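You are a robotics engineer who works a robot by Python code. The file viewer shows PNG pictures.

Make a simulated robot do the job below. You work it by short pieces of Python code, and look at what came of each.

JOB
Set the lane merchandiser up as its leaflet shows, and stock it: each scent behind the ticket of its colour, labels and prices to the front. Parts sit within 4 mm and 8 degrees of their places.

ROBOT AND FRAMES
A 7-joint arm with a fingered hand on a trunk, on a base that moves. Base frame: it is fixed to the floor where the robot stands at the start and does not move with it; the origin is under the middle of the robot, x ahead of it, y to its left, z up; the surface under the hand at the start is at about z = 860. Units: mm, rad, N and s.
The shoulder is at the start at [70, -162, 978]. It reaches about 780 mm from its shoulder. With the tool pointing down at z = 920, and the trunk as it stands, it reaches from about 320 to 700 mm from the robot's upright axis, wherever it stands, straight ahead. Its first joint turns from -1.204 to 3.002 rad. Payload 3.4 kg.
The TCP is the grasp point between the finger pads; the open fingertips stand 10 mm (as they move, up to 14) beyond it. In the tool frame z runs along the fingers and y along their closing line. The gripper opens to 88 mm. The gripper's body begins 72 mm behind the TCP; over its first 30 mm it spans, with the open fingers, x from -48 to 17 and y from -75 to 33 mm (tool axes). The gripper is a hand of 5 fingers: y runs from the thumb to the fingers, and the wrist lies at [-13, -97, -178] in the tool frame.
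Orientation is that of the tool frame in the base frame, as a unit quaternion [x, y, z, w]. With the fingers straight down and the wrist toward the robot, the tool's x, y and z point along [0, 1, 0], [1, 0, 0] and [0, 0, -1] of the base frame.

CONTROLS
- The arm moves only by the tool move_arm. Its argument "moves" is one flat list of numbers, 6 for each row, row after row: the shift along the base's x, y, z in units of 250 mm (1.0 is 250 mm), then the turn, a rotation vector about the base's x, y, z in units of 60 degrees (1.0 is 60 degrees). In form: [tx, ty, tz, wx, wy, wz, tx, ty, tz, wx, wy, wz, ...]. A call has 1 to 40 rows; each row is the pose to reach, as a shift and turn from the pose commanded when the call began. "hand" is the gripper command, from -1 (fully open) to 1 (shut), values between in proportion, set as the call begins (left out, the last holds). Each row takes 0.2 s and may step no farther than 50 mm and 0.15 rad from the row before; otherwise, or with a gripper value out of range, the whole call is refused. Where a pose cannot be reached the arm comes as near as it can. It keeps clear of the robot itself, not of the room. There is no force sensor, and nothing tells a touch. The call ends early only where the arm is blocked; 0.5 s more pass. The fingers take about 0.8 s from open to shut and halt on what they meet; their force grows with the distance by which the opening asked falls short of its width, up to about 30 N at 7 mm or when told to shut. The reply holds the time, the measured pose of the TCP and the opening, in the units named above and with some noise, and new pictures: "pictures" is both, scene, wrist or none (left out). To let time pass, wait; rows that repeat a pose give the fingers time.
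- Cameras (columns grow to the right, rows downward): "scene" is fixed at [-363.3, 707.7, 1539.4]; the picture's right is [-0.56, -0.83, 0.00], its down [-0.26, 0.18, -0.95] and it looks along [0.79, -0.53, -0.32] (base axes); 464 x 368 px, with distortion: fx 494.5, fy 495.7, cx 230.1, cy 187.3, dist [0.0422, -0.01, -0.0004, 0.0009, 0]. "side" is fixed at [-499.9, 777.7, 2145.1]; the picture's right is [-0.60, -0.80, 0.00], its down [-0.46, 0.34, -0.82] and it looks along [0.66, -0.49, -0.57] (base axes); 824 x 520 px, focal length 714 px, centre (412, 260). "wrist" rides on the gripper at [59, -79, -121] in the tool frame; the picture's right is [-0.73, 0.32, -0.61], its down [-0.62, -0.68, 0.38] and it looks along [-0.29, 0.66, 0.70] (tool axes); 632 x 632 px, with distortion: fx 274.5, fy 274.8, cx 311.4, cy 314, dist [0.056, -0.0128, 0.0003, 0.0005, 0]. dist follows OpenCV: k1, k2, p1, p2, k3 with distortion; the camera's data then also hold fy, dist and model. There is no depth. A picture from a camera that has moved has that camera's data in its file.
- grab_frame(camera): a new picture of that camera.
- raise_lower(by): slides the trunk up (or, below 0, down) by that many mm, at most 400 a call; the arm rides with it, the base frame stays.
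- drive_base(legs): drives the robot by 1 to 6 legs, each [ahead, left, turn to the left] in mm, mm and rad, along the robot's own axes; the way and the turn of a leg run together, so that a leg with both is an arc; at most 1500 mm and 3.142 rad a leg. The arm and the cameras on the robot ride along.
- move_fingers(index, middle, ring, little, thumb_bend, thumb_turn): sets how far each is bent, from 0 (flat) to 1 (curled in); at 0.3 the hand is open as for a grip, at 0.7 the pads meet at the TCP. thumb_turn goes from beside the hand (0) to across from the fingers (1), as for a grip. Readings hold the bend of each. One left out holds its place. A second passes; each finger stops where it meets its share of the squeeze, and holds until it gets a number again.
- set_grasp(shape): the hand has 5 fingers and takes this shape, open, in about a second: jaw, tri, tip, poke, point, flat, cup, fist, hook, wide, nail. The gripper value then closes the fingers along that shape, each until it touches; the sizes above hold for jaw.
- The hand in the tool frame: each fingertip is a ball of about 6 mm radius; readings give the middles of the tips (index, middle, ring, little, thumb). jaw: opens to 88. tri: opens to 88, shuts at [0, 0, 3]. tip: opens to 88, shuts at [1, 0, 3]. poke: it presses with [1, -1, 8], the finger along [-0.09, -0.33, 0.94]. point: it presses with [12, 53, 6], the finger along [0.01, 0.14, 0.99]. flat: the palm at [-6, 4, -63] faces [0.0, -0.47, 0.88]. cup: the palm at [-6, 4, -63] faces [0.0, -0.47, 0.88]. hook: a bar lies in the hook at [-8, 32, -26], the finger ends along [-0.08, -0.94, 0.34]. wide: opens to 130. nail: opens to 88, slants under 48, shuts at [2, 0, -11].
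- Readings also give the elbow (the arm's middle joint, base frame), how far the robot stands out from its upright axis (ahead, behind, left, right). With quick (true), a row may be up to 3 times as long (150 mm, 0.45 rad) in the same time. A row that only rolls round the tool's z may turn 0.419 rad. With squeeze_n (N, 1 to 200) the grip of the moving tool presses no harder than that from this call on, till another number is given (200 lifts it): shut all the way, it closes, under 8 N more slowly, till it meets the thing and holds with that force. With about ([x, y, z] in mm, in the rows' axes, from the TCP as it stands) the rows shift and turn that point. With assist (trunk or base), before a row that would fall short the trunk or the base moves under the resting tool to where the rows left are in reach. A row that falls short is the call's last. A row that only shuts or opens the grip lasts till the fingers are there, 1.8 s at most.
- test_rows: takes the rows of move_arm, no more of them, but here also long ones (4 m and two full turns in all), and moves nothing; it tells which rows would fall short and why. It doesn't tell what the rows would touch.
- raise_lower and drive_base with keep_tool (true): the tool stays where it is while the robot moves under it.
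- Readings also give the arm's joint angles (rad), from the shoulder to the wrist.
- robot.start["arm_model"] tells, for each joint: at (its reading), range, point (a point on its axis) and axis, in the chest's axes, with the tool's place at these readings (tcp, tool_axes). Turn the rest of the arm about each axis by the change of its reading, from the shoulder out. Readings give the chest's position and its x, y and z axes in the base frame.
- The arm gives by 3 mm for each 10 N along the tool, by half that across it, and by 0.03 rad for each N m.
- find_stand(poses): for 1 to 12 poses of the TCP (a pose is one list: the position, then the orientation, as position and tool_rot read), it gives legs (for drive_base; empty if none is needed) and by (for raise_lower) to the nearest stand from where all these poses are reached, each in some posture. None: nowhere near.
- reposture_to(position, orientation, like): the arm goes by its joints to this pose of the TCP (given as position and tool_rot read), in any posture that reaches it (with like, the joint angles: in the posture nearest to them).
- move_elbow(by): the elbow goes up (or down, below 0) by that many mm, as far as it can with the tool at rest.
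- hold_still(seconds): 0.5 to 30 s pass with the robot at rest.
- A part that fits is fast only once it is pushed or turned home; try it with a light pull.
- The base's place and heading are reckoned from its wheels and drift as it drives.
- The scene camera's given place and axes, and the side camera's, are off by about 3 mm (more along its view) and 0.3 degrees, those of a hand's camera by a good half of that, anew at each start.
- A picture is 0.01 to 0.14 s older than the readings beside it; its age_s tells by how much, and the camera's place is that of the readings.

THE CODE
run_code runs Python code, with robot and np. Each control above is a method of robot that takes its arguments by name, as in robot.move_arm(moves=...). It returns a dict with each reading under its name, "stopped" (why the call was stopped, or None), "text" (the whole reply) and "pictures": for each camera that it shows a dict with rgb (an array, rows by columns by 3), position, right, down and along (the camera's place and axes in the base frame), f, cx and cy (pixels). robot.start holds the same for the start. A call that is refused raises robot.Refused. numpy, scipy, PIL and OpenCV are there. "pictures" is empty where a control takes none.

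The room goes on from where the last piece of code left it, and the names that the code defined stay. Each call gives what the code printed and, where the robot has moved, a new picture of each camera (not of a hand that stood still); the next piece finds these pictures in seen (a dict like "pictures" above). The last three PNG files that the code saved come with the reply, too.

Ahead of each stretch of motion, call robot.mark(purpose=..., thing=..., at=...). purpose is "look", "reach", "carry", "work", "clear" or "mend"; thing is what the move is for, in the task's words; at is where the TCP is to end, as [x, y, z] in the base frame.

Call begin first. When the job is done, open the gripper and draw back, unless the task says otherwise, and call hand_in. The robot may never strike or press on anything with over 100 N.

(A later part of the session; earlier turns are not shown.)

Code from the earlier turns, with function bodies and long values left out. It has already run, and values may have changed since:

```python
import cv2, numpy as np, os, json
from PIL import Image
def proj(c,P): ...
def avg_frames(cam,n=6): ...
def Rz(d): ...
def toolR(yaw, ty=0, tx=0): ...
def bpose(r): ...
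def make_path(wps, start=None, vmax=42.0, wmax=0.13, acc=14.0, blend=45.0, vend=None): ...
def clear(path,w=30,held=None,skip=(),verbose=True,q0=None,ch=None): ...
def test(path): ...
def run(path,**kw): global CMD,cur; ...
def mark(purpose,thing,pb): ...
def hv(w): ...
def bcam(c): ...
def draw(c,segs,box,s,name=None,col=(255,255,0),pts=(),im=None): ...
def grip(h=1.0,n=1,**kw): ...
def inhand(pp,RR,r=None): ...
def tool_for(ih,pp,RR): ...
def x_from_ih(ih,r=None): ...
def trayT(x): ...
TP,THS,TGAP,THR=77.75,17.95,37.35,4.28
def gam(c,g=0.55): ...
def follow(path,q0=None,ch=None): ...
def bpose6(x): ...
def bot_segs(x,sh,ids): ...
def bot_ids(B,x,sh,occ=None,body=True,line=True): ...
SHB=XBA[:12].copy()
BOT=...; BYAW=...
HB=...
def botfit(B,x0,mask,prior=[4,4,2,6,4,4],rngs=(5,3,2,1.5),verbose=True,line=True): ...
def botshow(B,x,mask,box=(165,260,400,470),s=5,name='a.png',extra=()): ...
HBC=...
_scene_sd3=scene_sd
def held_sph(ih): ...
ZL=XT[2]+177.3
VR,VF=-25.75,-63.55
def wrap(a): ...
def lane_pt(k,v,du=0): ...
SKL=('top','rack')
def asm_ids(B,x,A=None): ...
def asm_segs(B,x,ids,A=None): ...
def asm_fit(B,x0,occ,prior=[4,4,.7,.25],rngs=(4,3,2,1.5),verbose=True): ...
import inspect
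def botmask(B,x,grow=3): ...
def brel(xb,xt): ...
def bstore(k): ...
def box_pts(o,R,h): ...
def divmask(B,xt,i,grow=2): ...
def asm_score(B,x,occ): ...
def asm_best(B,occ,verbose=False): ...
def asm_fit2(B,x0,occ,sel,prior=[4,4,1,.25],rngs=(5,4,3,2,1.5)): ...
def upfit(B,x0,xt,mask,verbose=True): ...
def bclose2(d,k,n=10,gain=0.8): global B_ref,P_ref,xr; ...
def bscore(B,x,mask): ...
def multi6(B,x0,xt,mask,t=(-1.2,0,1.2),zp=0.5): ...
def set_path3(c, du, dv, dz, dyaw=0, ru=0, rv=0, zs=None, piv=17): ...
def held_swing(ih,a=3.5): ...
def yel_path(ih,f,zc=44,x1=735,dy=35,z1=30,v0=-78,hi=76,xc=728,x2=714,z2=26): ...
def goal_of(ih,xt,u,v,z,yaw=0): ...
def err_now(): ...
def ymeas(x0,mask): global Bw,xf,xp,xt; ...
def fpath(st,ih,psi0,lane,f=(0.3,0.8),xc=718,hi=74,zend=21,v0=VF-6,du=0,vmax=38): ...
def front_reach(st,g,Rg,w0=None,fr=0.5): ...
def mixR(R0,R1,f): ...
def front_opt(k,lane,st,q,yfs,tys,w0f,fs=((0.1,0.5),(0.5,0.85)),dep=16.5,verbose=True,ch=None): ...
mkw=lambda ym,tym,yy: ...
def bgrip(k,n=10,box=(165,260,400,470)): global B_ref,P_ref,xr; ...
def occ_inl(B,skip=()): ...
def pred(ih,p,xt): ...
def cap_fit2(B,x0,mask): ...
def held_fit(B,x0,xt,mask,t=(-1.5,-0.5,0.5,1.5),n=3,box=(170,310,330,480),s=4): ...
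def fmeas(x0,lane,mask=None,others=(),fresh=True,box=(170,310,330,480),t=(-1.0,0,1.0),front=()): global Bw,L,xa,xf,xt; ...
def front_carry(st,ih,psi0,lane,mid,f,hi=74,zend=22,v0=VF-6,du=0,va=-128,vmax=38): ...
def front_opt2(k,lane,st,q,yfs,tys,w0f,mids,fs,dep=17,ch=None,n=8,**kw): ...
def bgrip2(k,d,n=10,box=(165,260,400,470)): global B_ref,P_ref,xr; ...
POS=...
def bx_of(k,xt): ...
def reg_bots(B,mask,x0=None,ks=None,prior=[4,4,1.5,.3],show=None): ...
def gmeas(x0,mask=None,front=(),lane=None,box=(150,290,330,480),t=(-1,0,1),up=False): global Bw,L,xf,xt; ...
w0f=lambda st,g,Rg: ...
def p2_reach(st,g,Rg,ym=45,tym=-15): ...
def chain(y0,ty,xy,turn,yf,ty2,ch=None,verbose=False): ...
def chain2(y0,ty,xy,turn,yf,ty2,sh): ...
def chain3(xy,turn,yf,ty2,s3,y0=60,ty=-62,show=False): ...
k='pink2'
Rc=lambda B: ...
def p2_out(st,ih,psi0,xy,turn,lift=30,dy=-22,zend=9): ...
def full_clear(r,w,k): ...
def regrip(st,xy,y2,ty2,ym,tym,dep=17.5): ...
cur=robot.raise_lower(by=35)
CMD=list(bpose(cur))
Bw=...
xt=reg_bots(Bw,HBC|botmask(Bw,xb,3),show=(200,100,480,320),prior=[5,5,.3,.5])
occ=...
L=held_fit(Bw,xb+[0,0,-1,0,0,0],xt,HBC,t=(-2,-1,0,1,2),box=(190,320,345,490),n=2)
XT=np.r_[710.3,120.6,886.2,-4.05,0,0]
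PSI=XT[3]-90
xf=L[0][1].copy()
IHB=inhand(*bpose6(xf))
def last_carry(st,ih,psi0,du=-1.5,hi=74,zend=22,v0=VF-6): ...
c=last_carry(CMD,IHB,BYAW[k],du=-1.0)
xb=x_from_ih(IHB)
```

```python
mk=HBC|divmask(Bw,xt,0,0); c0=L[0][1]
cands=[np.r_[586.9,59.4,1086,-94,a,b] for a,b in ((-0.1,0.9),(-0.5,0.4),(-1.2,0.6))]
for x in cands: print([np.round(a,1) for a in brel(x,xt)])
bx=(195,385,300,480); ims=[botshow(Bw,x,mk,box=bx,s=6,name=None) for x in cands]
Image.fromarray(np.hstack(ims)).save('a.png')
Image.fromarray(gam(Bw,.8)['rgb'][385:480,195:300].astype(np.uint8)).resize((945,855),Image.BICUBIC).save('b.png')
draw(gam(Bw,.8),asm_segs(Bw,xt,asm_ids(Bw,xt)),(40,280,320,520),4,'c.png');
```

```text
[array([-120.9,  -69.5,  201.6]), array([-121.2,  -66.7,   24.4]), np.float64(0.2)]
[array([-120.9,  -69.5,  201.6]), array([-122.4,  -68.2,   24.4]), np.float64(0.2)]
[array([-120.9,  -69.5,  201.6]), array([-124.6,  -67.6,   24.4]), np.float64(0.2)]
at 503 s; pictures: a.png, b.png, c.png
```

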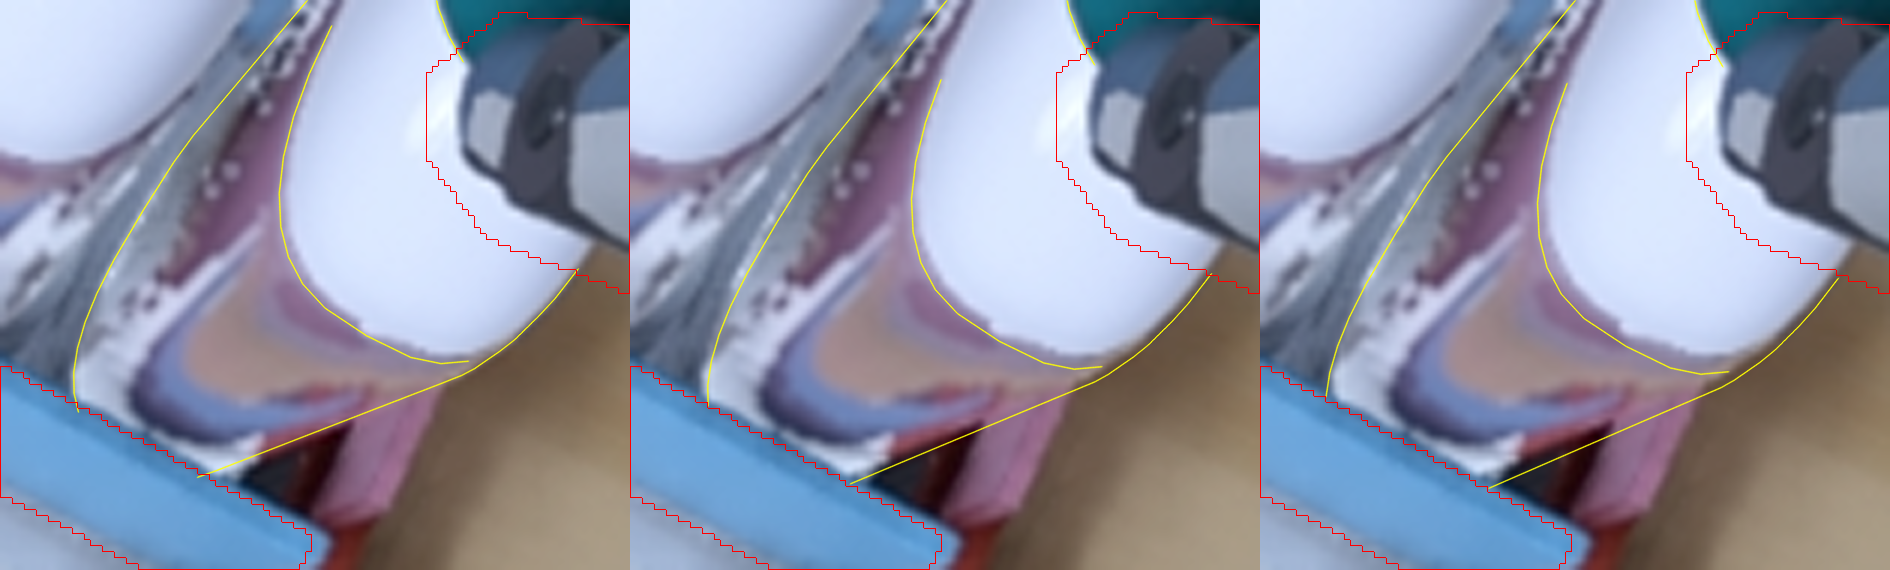

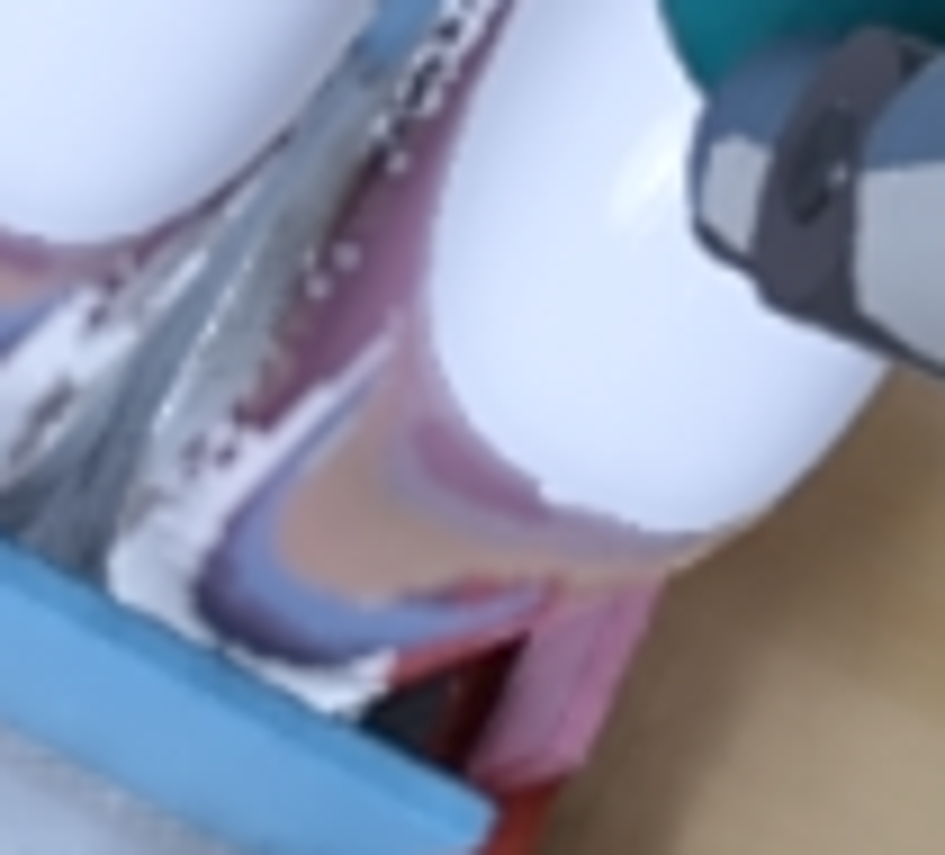

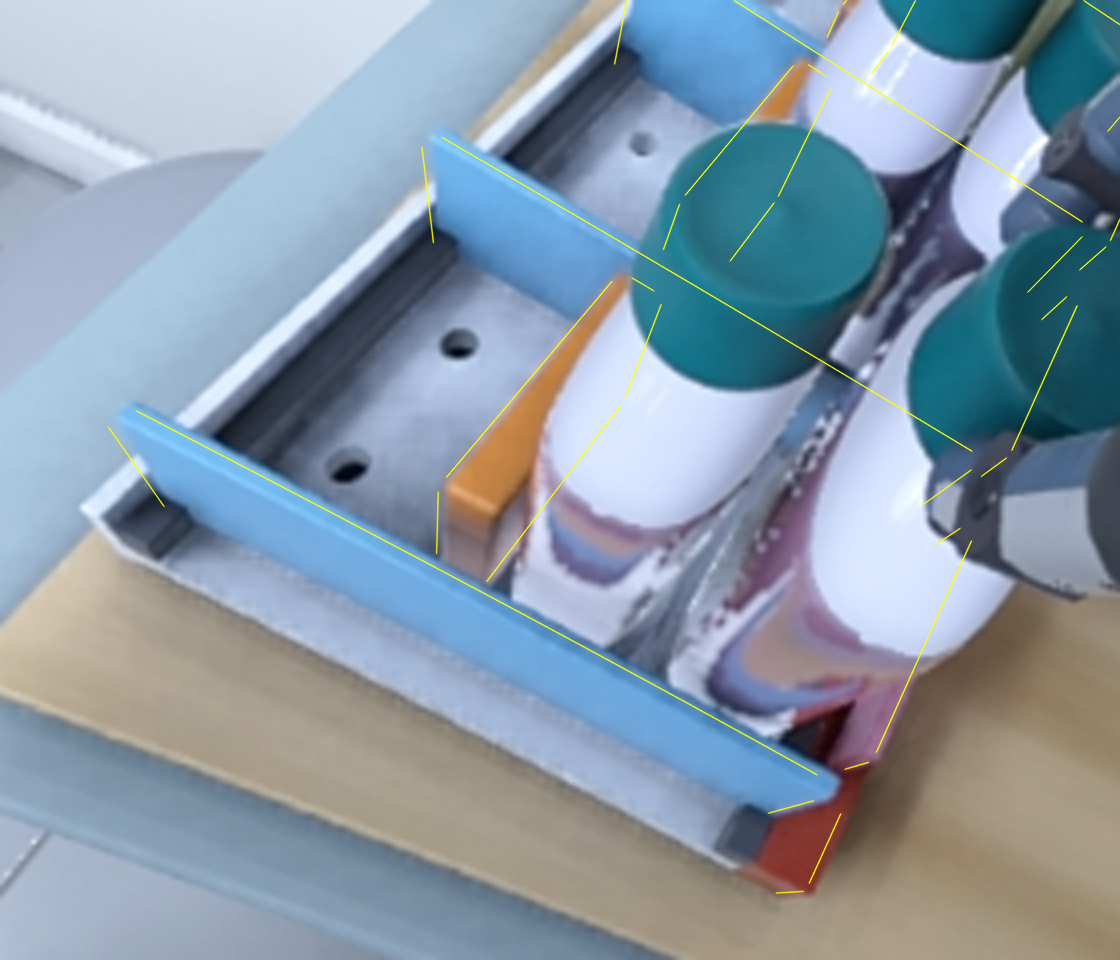

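```python
xf=np.r_[586.9,59.4,1086,-94,0.0,0.9]; ih=inhand(*bpose6(xf))
def tray_direct(B,xt,mask,xh):
    occ=mask|botmask(B,xh,3)
    for j in POS: occ|=botmask(B,bx_of(j,xt),2)
    return asm_fit(B,xt+[1,-1,0,0,0,0],occ,prior=[4,4,.05,.05],rngs=(3,2,1.5))
xa=tray_direct(Bw,xt,HBC,xf); print([np.round(a,1) for a in brel(xf,xa)])
pth=set_path3(xf,4.3,5.0,-7,0,ru=0.2,rv=-2.2); print(pred(ih,bpose(cur),xt),pred(ih,pth[-1],xt))
run(pth); gmeas(x_from_ih(ih),lane=0,box=(190,320,345,490),t=(-1.2,-.4,.4,1.2)); xa=tray_direct(Bw,xt,HBC,xf); print([np.round(a,1) for a in brel(xf,xa)])
```

```text
fit [712.81 118.43 888.49  -4.2 ] sd [0.08 0.08 0.28 0.03] n 198 med 0.34
[array([-121.3,  -68.1,  197.5]), array([-121.3,  -65.3,   20.3]), np.float64(0.2)]
[array([-120.9,  -69.5,  201.6]), array([-120.9,  -66.7,   24.4]), np.float64(0.2)] [array([-116.8,  -65.1,  194. ]), array([-115.6,  -64.7,   16.8]), np.float64(0.1)]
t 504.4 stop None b [ 594.4   65.2 1062.9] err [-0.2 -0.3 -1.8] [0.04 0.17 0.23] w 26.4 q [ 1.35  0.95 -1.92  2.04  0.46 -1.01  1.85] el [ 420. -203. 1344.] ch 1399.7
fit [713.16 120.02 884.54  -4.27] sd [0.05 0.03 0.05 0.02] n 653 med 0.22
cap [594.1  62.6] 0.38
110 [ 594.1   62.9 1076.6  -92.6   -0.4    0.1] cap [-114.5  -65.9  192.1] base [-115.9  -65.7   14.8] yaw 1.7
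97 [ 593.8   62.8 1076.6  -92.5   -0.     0.2] cap [-114.8  -66.   192.1] base [-114.9  -65.3   14.8] yaw 1.8
91 [ 594.1   63.2 1076.6  -93.8   -0.4   -0.6] cap [-114.5  -65.6  192.1] base [-115.8  -67.6   14.8] yaw 0.5
86 [ 593.4   62.7 1076.6  -93.8    1.3    0.3] cap [-115.2  -66.1  192.1] base [-111.2  -65.    14.9] yaw 0.4
85 [ 593.9   63.5 1076.6  -94.1   -0.    -1.2] cap [-114.8  -65.3  192.1] base [-114.8  -69.    14.9] yaw 0.1
fit [713.52 119.15 888.18  -4.27] sd [0.07 0.08 0.27 0.03] n 221 med 0.36
[array([-114.9,  -65. ,  188.4]), array([-116.3,  -64.9,   11.2]), np.float64(1.7)]
at 504 s; pictures: scene, wrist, side, a.png
```

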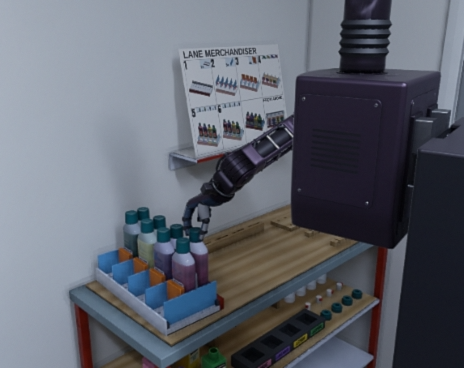

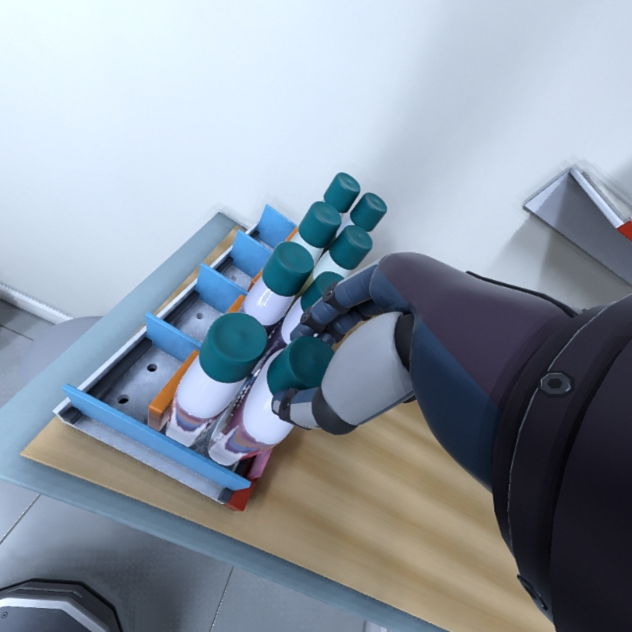

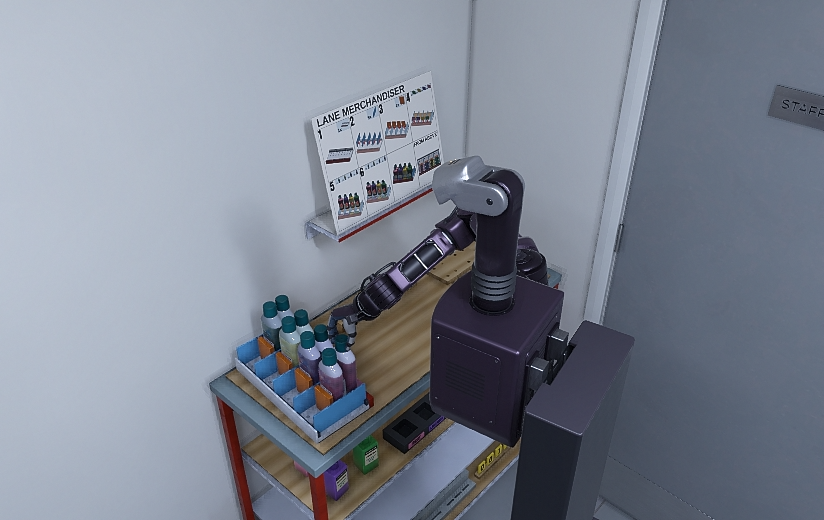

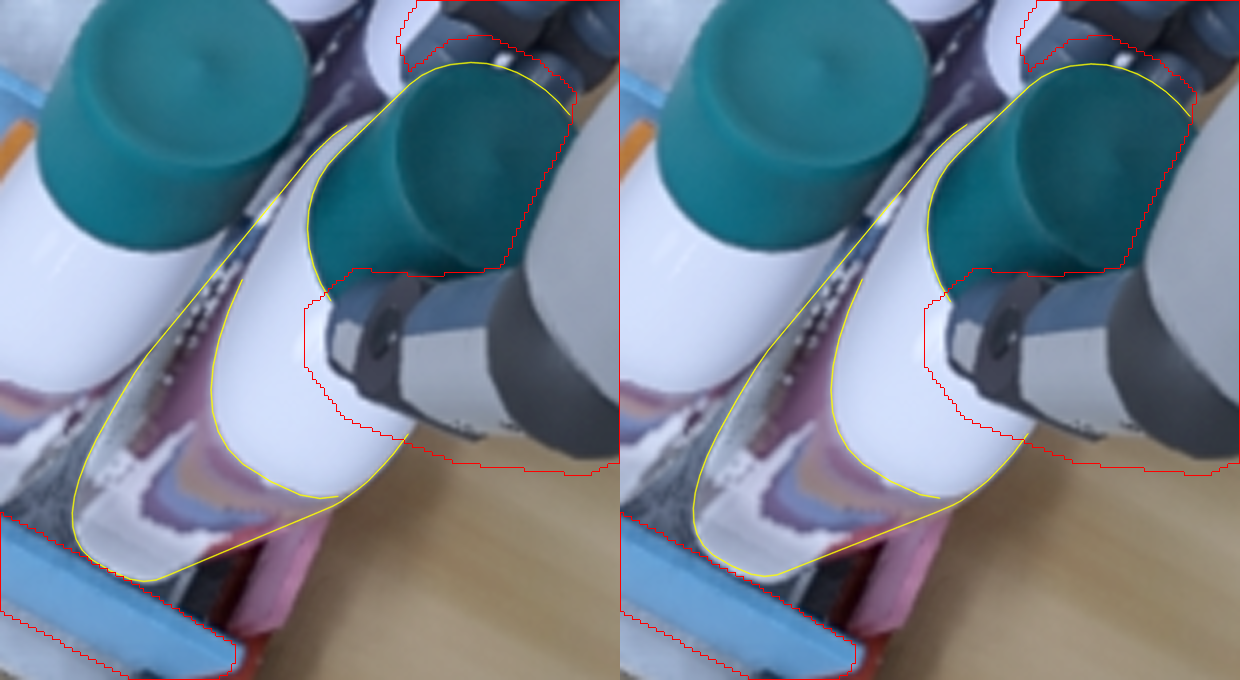

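```python
ih=inhand(*bpose6(xf)); R_=trayT(XT)[2]; Rn=Rz(-1.0)@CMD[1]
pth=[(CMD[0]+R_@np.array(d_),Rn) for d_ in ([-0.6,1.8,-1.0],[-1.0,2.2,-4.5],[-1.0,2.1,-10],[-1.0,2.0,-14.5],[-1.0,2.0,-17.1],[-1.0,2.0,-18.3])]
run(pth); gmeas(x_from_ih(ih),lane=0,box=(190,320,345,490),t=(-1,0,1)); xa=tray_direct(Bw,xt,HBC,xf); print([np.round(a,1) for a in brel(xf,xa)])
```

```text
t 506.0 stop None b [ 592.8   69.3 1048.3] err [-0.9  1.7  1.9] [0.19 0.1  0.16] w 26.2 q [ 1.31  0.92 -1.91  2.01  0.41 -1.01  1.88] el [ 421. -196. 1337.] ch 1400.1
fit [713.14 119.81 883.33  -4.16] sd [0.05 0.02 0.04 0.02] n 626 med 0.22
cap [591.6  65.3] 0.36
93 [ 591.4   65.6 1062.   -94.     0.2    0.2] cap [-117.5  -62.9  178.7] base [-116.8  -62.3    1.4] yaw 0.2
86 [ 591.1   66.3 1062.   -96.5    0.9   -1.5] cap [-117.9  -62.2  178.7] base [-115.4  -67.1    1.5] yaw -2.3
fit [713.31 119.07 887.56  -4.04] sd [0.07 0.08 0.21 0.03] n 223 med 0.31
[array([-117.8,  -61.9,  174.4]), array([-117.2,  -61.3,   -2.8]), np.float64(0.1)]
at 506 s; pictures: scene, wrist, side, a.png
```

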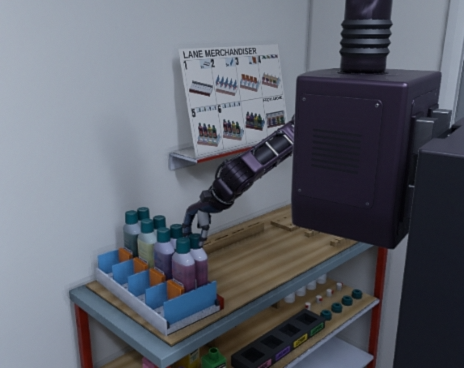

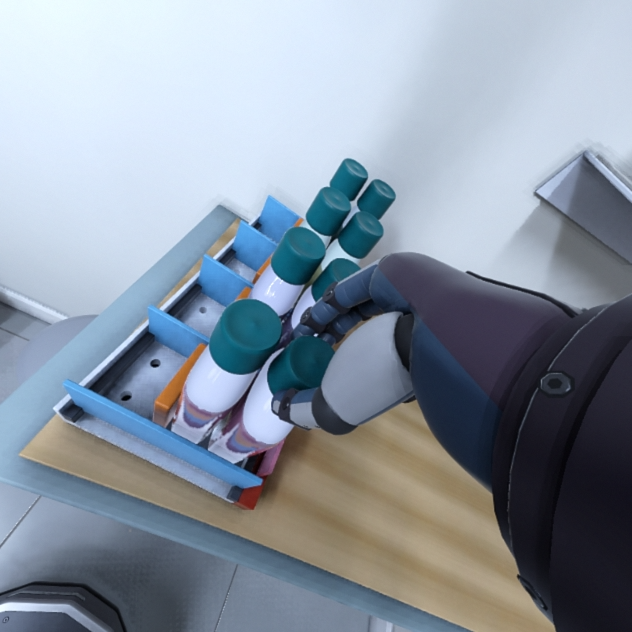

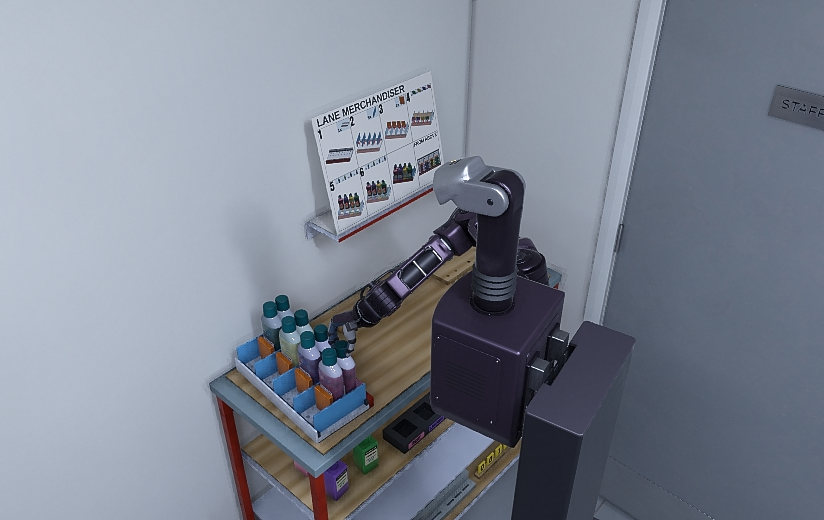

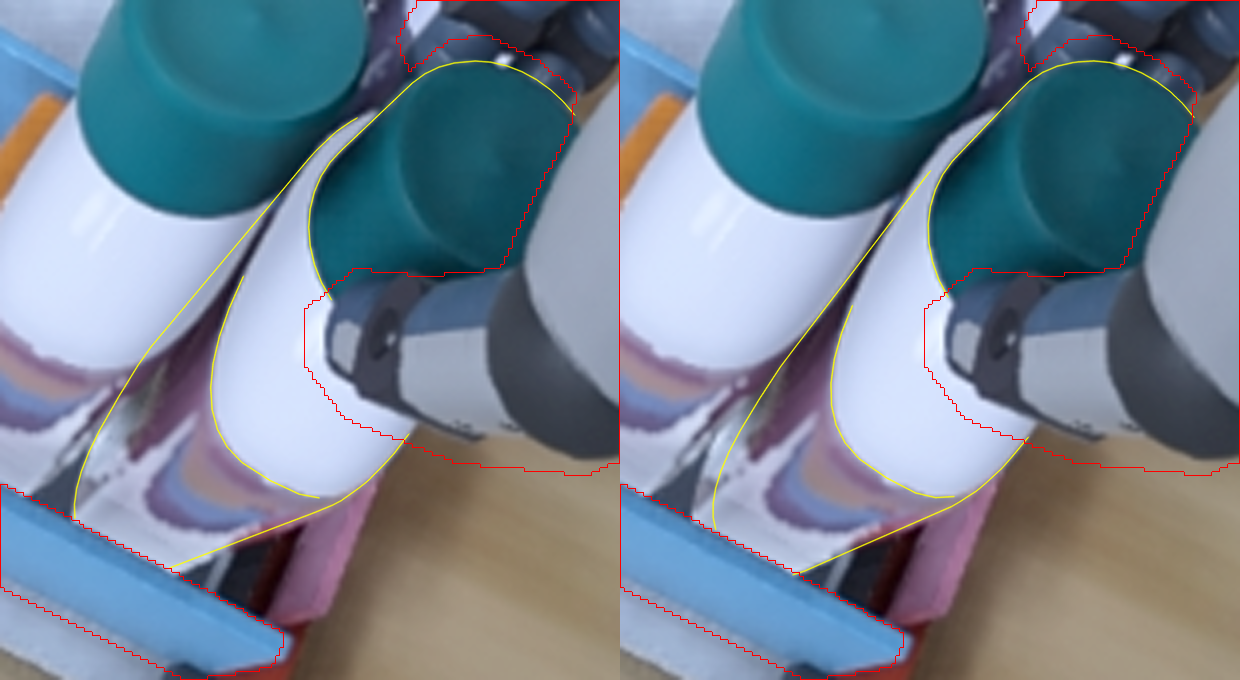

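```python
mark('clear','Rose bottle',CMD[0]+[0,0,40]); grip(hv(54))
gmeas(np.r_[592,66,1061.5,-94.1,0,0],mask=HB,lane=0,up=True,box=(190,320,345,490)); bstore('pink2'); r_=brel(xf,xt); POS['pink2']=(r_[1][0],r_[1][1],r_[2]); print(POS)
for j in POS: b_=bx_of(j,xt); BOT[j]=list(b_[:2]); BYAW[j]=b_[3]
pth=make_path([(np.r_[CMD[0][:2]+[0,-3],1098],CMD[1],20),(np.array([585,-90,1135.]),toolR(32,12))],start=CMD,acc=13); clear(pth,60,None,('top',)); test(pth)
```

```text
t 507.5 stop None b [ 592.1   67.  1046.2] err [-1.7 -0.6 -0.2] [0.21 0.26 0.17] w 55.4 q [ 1.3   0.92 -1.91  2.01  0.41 -1.01  1.89] el [ 425. -196. 1333.] ch 1399.7
  tips [[7.2, 32.5, 4.0], [-7.8, 33.6, 3.3], [-20.8, -5.6, -47.3], [-30.4, -6.3, -52.8], [-0.5, -33.8, 3.2]] [0.45, 0.46, 0.95, 0.97, 0.44, 0.99]
fit [712.74 120.22 883.78  -4.24] sd [0.05 0.02 0.04 0.02] n 631 med 0.23
[(85, [-117.3, -62.7], 0.3), (85, [-117.3, -62.7], 0.3), (85, [-117.3, -62.7], 0.3), (85, [-117.3, -62.7], 0.3), (83, [-117.3, -62.7], 0.3), (82, [-117.3, -62.7], 0.1)]
pink2 [588.8  66.3] -93.8
{'pink1': (-116.5, -26.0, 0.3), 'purp2': (-36.7, -25.0, -1), 'yel2': (38.6, -25.8, 0.3), 'green2': (116.0, -25.8, 1.5), 'yel1': (37.6, -61.8, 1), 'green1': (np.float64(116.4762441051063), np.float64(-62.633262501639), np.float64(1.540479193679488)), 'purp1': (np.float64(-38.89265970180877), np.float64(-62.51155360969119), np.float64(-0.9335941009830719)), 'pink2': (np.float64(-117.3234575771096), np.float64(-62.71996064241621), np.float64(0.27361688597883926))}
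rows 10 clear: hand-pink2 7@0, hand-purp1 10@0, hand-purp2 23@0, hand-pink1 24@0, hand-yel1 86@0, hand-yel2 91@0
  min margin 0.38, max dq 0.45 q end [ 1.73  1.43 -2.08  1.82  1.79 -0.59 -0.1 ] elbow [ 308. -293. 1396.]
  test: every row is in reach
at 507 s; pictures: scene, wrist, side, a.png
```

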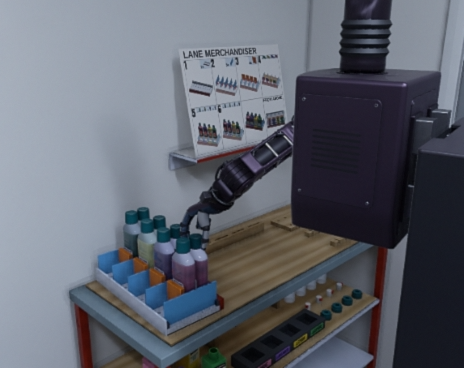

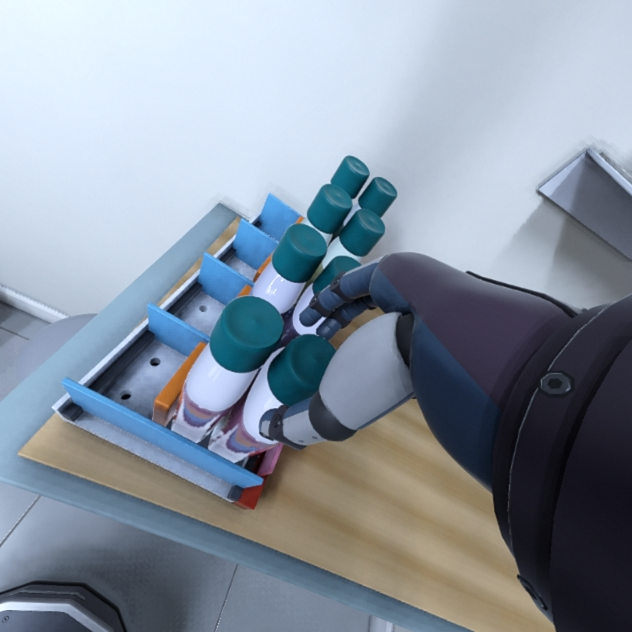

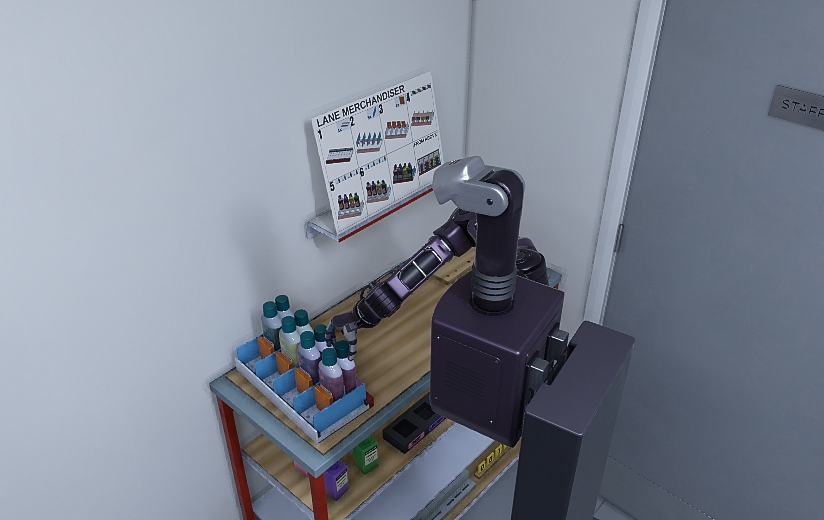

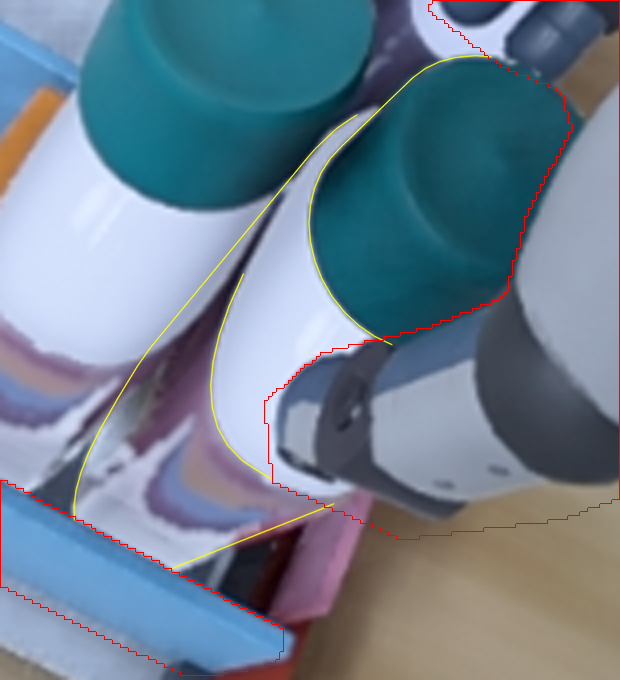

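```python
up=make_path([(np.r_[CMD[0][:2]+[0,-4],1090],CMD[1])],start=CMD,acc=13)
back=make_path([(np.array([605,-190,1105.]),toolR(34,10))],start=up[-1],acc=12)
a_=clear(up,55,None,('top',)); b_=clear(back,88,None,('top',),q0=follow(up)[-1][0])
if b_>12 and test(up+back):
    mark('clear','lane merchandiser',back[-1][0]); run(up); run(back,hand=-1.0)
    Bw=bcam(avg_frames('wrist',8)); Image.fromarray(gam(Bw,.8)['rgb'][0:340,0:400].astype(np.uint8)).resize((1400,1190),Image.BICUBIC).save('a.png')
```

```text
rows 4 clear: hand-pink2 5@0, hand-purp1 12@0, hand-pink1 22@0, hand-purp2 25@0, hand-yel1 87@0, hand-yel2 93@0
  min margin 0.36, max dq 0.04 q end [ 1.41  0.98 -1.9   2.09  0.52 -1.05  1.82] elbow [ 417. -210. 1358.]
rows 10 clear: hand-purp1 18@0, hand-pink2 32@0, hand-purp2 32@0, hand-pink1 47@0, hand-yel1 82@0, hand-yel2 89@0
  min margin 0.38, max dq 0.59 q end [ 1.61  1.42 -2.06  1.43  2.29 -0.68 -0.79] elbow [ 311. -291. 1388.]
  test: every row is in reach
t 508.6 stop None b [ 594.1   63.6 1090.4] err [0.3 0.1 0.4] [0.21 0.26 0.17] w 55.4 q [ 1.41  0.97 -1.9   2.09  0.52 -1.05  1.83] el [ 418. -209. 1363.] ch 1403.1
t 511.1 stop None b [ 603.8 -190.  1104.5] err [-1.2 -0.  -0.5] [-0.15  0.02  0.07] w 81.0 q [ 1.53  1.43 -1.96  1.45  2.24 -0.67 -0.75] el [ 308. -290. 1386.] ch 1402.2
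at 515 s; pictures: scene, wrist, side, a.png
```

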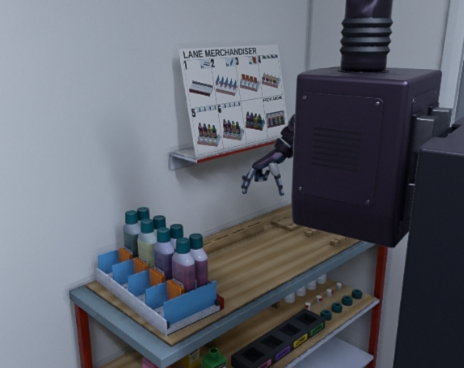

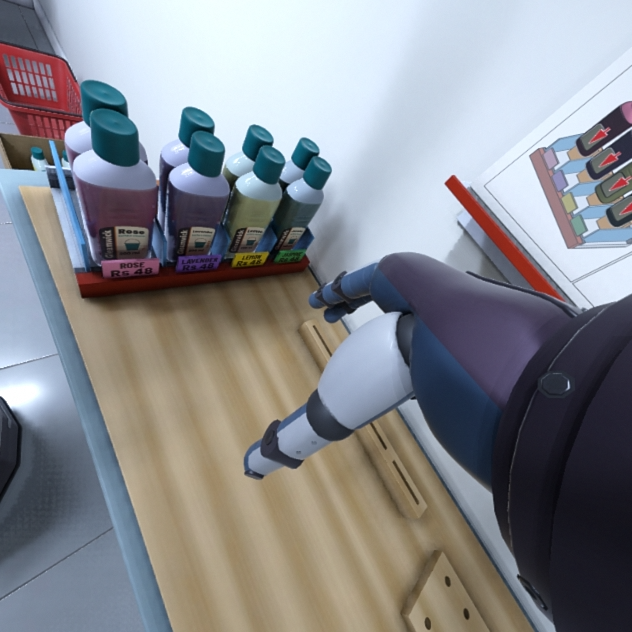

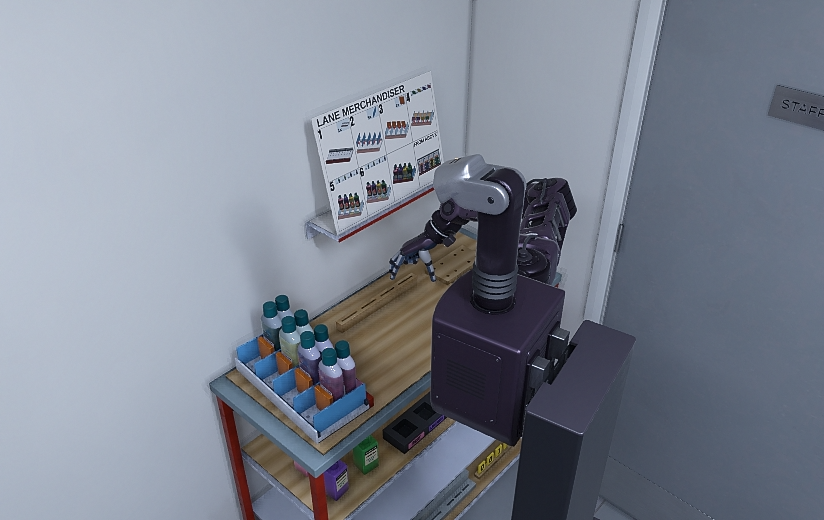

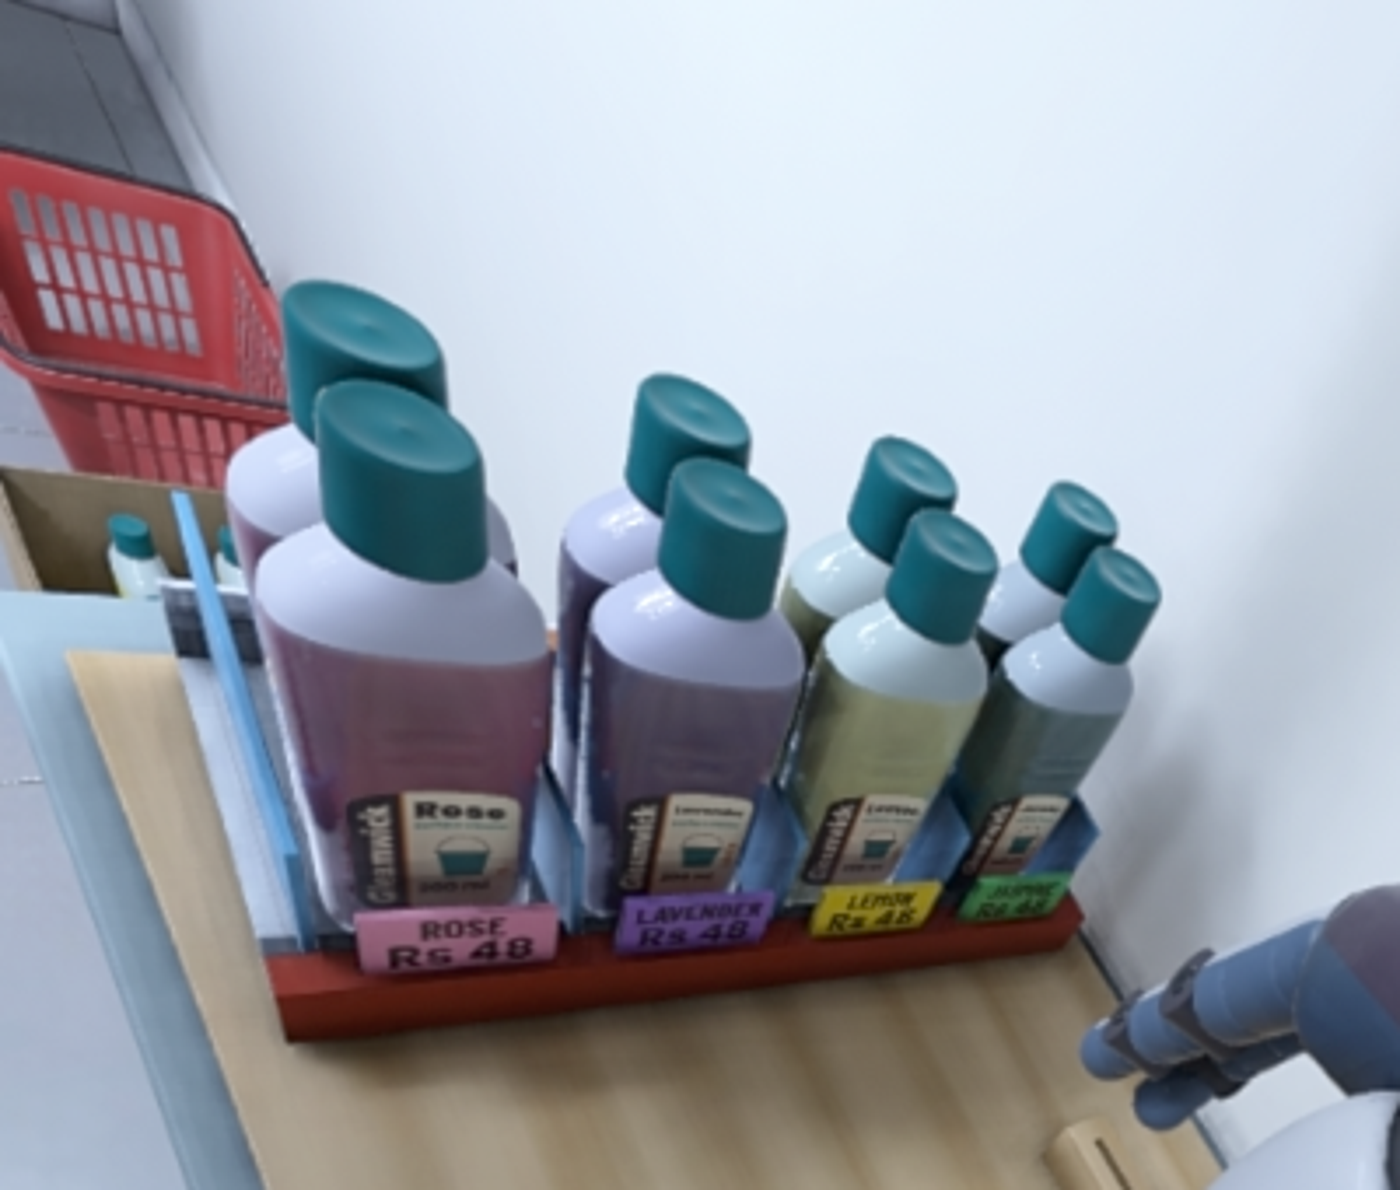

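```python
m0=np.zeros((632,632),bool); m0[250:,305:]=True
xt=reg_bots(Bw,m0,prior=[5,5,.5,.5])
occ=m0.copy()
for j in POS: occ|=botmask(Bw,bx_of(j,xt),1)
xa=asm_fit2(Bw,xt,occ,lambda i:i>=9,prior=[4,4,.3,.1],rngs=(3,2,1.5))
ex=[]
for j,fr in (('pink2',()),('purp1',('pink2',)),('yel1',('purp1',)),('green1',('yel1',)),('pink1',('pink2',)),('purp2',('purp1','pink2')),('yel2',('yel1','purp1')),('green2',('green1','yel1'))):
    mk=m0.copy(); mk[245:]=True
    for f_ in fr: mk|=botmask(Bw,bx_of(f_,xt),1)
    x=botfit(Bw,np.r_[bx_of(j,xt),0,0],mk,prior=[2,2,.02,2,.3,.3],rngs=(2,1.5,1.5,1.2),verbose=False); cp,bs,yw=brel(x,xt); lane=round(cp[0]/TP+1.5)
    print(j,'du %.1f dv %.1f yaw %.1f tilt'%(cp[0]-(lane-1.5)*TP,cp[1]-(VF if cp[1]<-45 else VR),yw),x[4:].round(1)); ex+=list(bot_segs(x,SHB,bot_ids(Bw,x,SHB,mk)))
S=[e for e in asm_segs(Bw,xa,asm_ids(Bw,xa)) if not any(u[0]<-5000 or occ[int(np.clip(u[1],0,631)),int(np.clip(u[0],0,631))] for u in proj(Bw,np.array(e)))]
T=asm_segs(Bw,xa,[i for i in asm_ids(Bw,xa) if i[0]>=9])
draw(gam(Bw,.8),ex+S+T,(40,70,350,310),4.5,'a.png')
Bs_=bcam(avg_frames('side',6)); Bc_=bcam(avg_frames('scene',6))
Image.fromarray(np.hstack([np.array(Image.fromarray(Bs_['rgb'][285:455,220:390].astype(np.uint8)).resize((800,800),Image.BICUBIC)),np.array(Image.fromarray(Bc_['rgb'][195:345,85:235].astype(np.uint8)).resize((800,800),Image.BICUBIC))])).save('b.png')
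```

```text
fit [711.34 121.29 882.63  -4.13] sd [0.05 0.08 0.05 0.02] n 1047 med 0.2
fit [711.7  119.66 884.79  -4.13] sd [0.34 0.44 0.65 0.05] n 30 med 0.11
pink2 du -0.8 dv 0.9 yaw 0.1 tilt [-0.4 -0.4]
purp1 du -0.3 dv 1.3 yaw -2.1 tilt [-0.1 -0.6]
yel1 du -1.2 dv 1.8 yaw -1.2 tilt [-0.1 -0.6]
green1 du 0.1 dv 1.7 yaw 2.4 tilt [-0.5 -0.8]
pink1 du 0.1 dv -0.8 yaw -0.1 tilt [0.  1.4]
purp2 du 2.5 dv 0.2 yaw -1.1 tilt [0.1 0.1]
yel2 du -0.3 dv -0.4 yaw 0.2 tilt [ 0.  -0.1]
green2 du -0.4 dv -0.1 yaw 2.7 tilt [-0.  -0.1]
at 524 s; pictures: a.png, b.png
```

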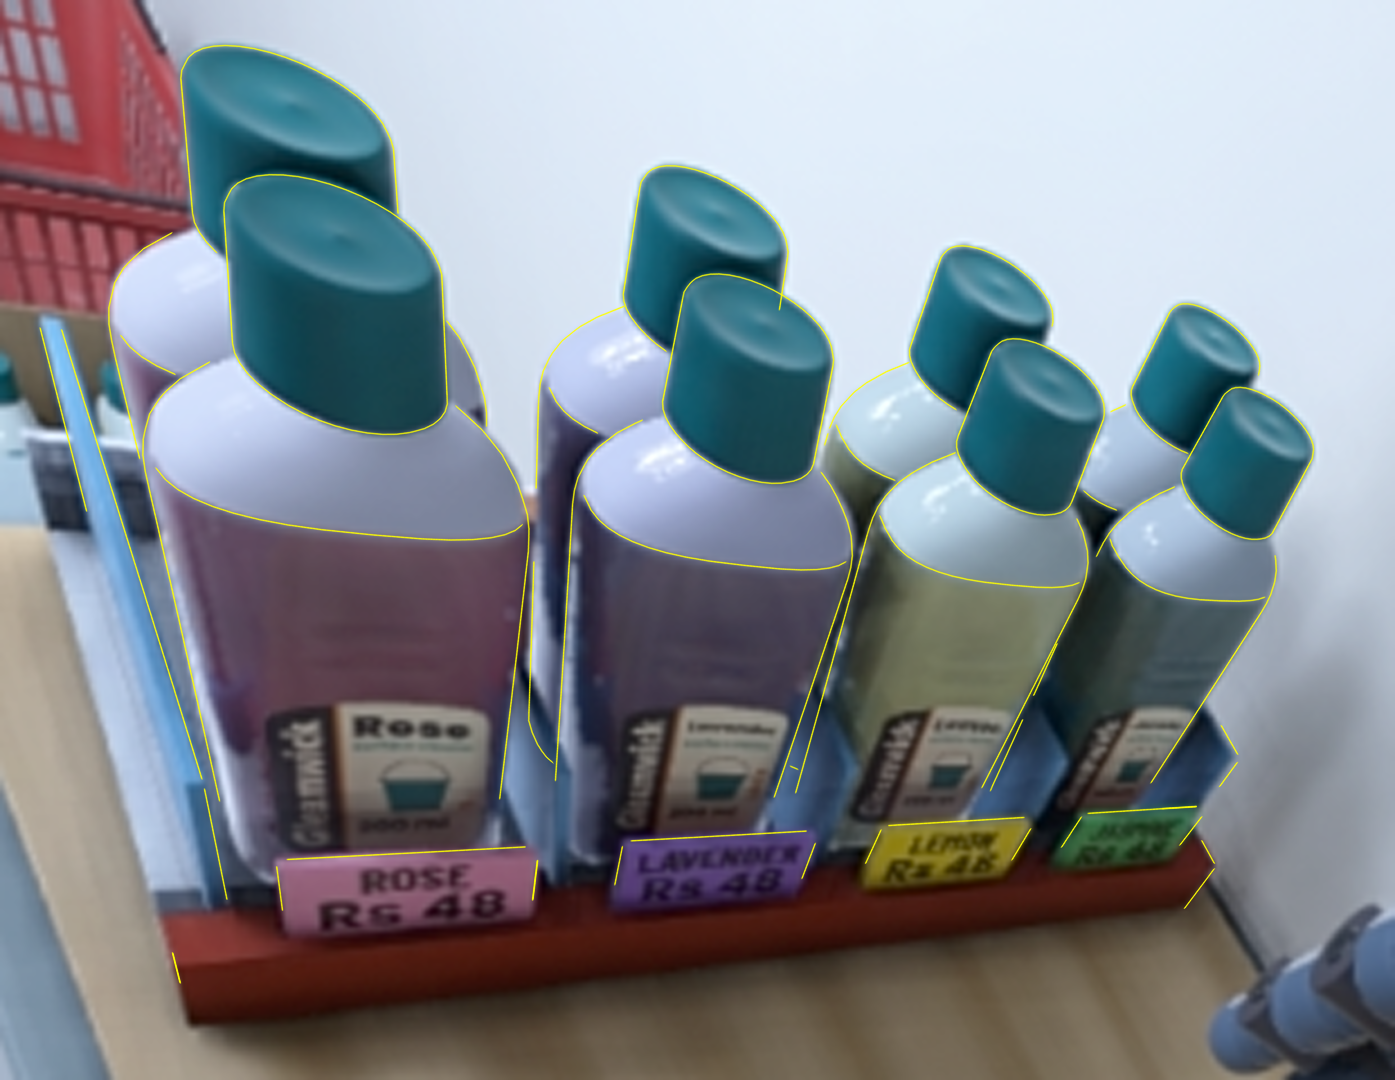

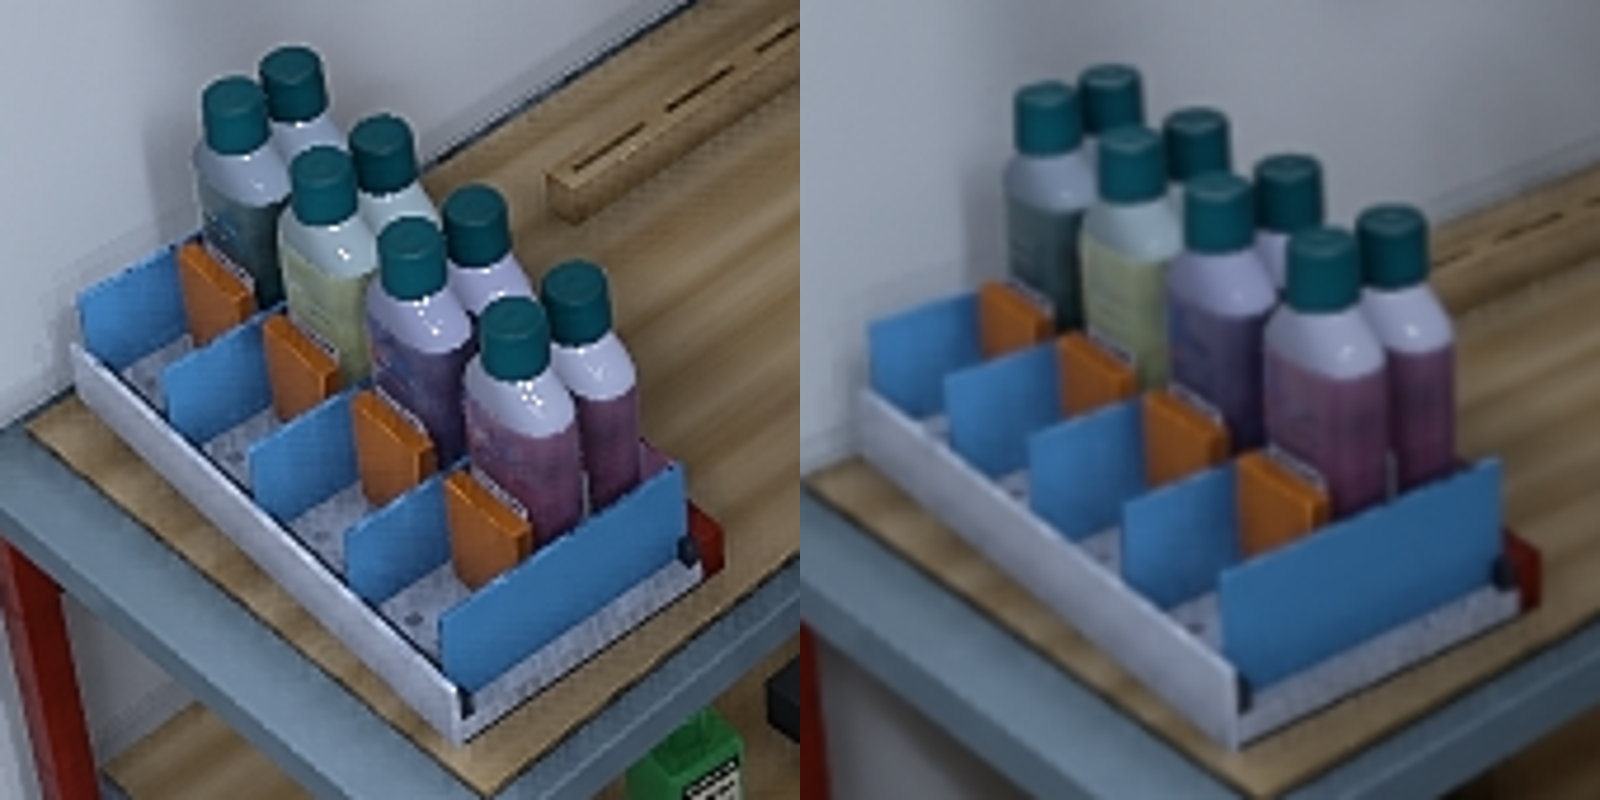

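Request:
hand_in()

```text
Handed in.
```

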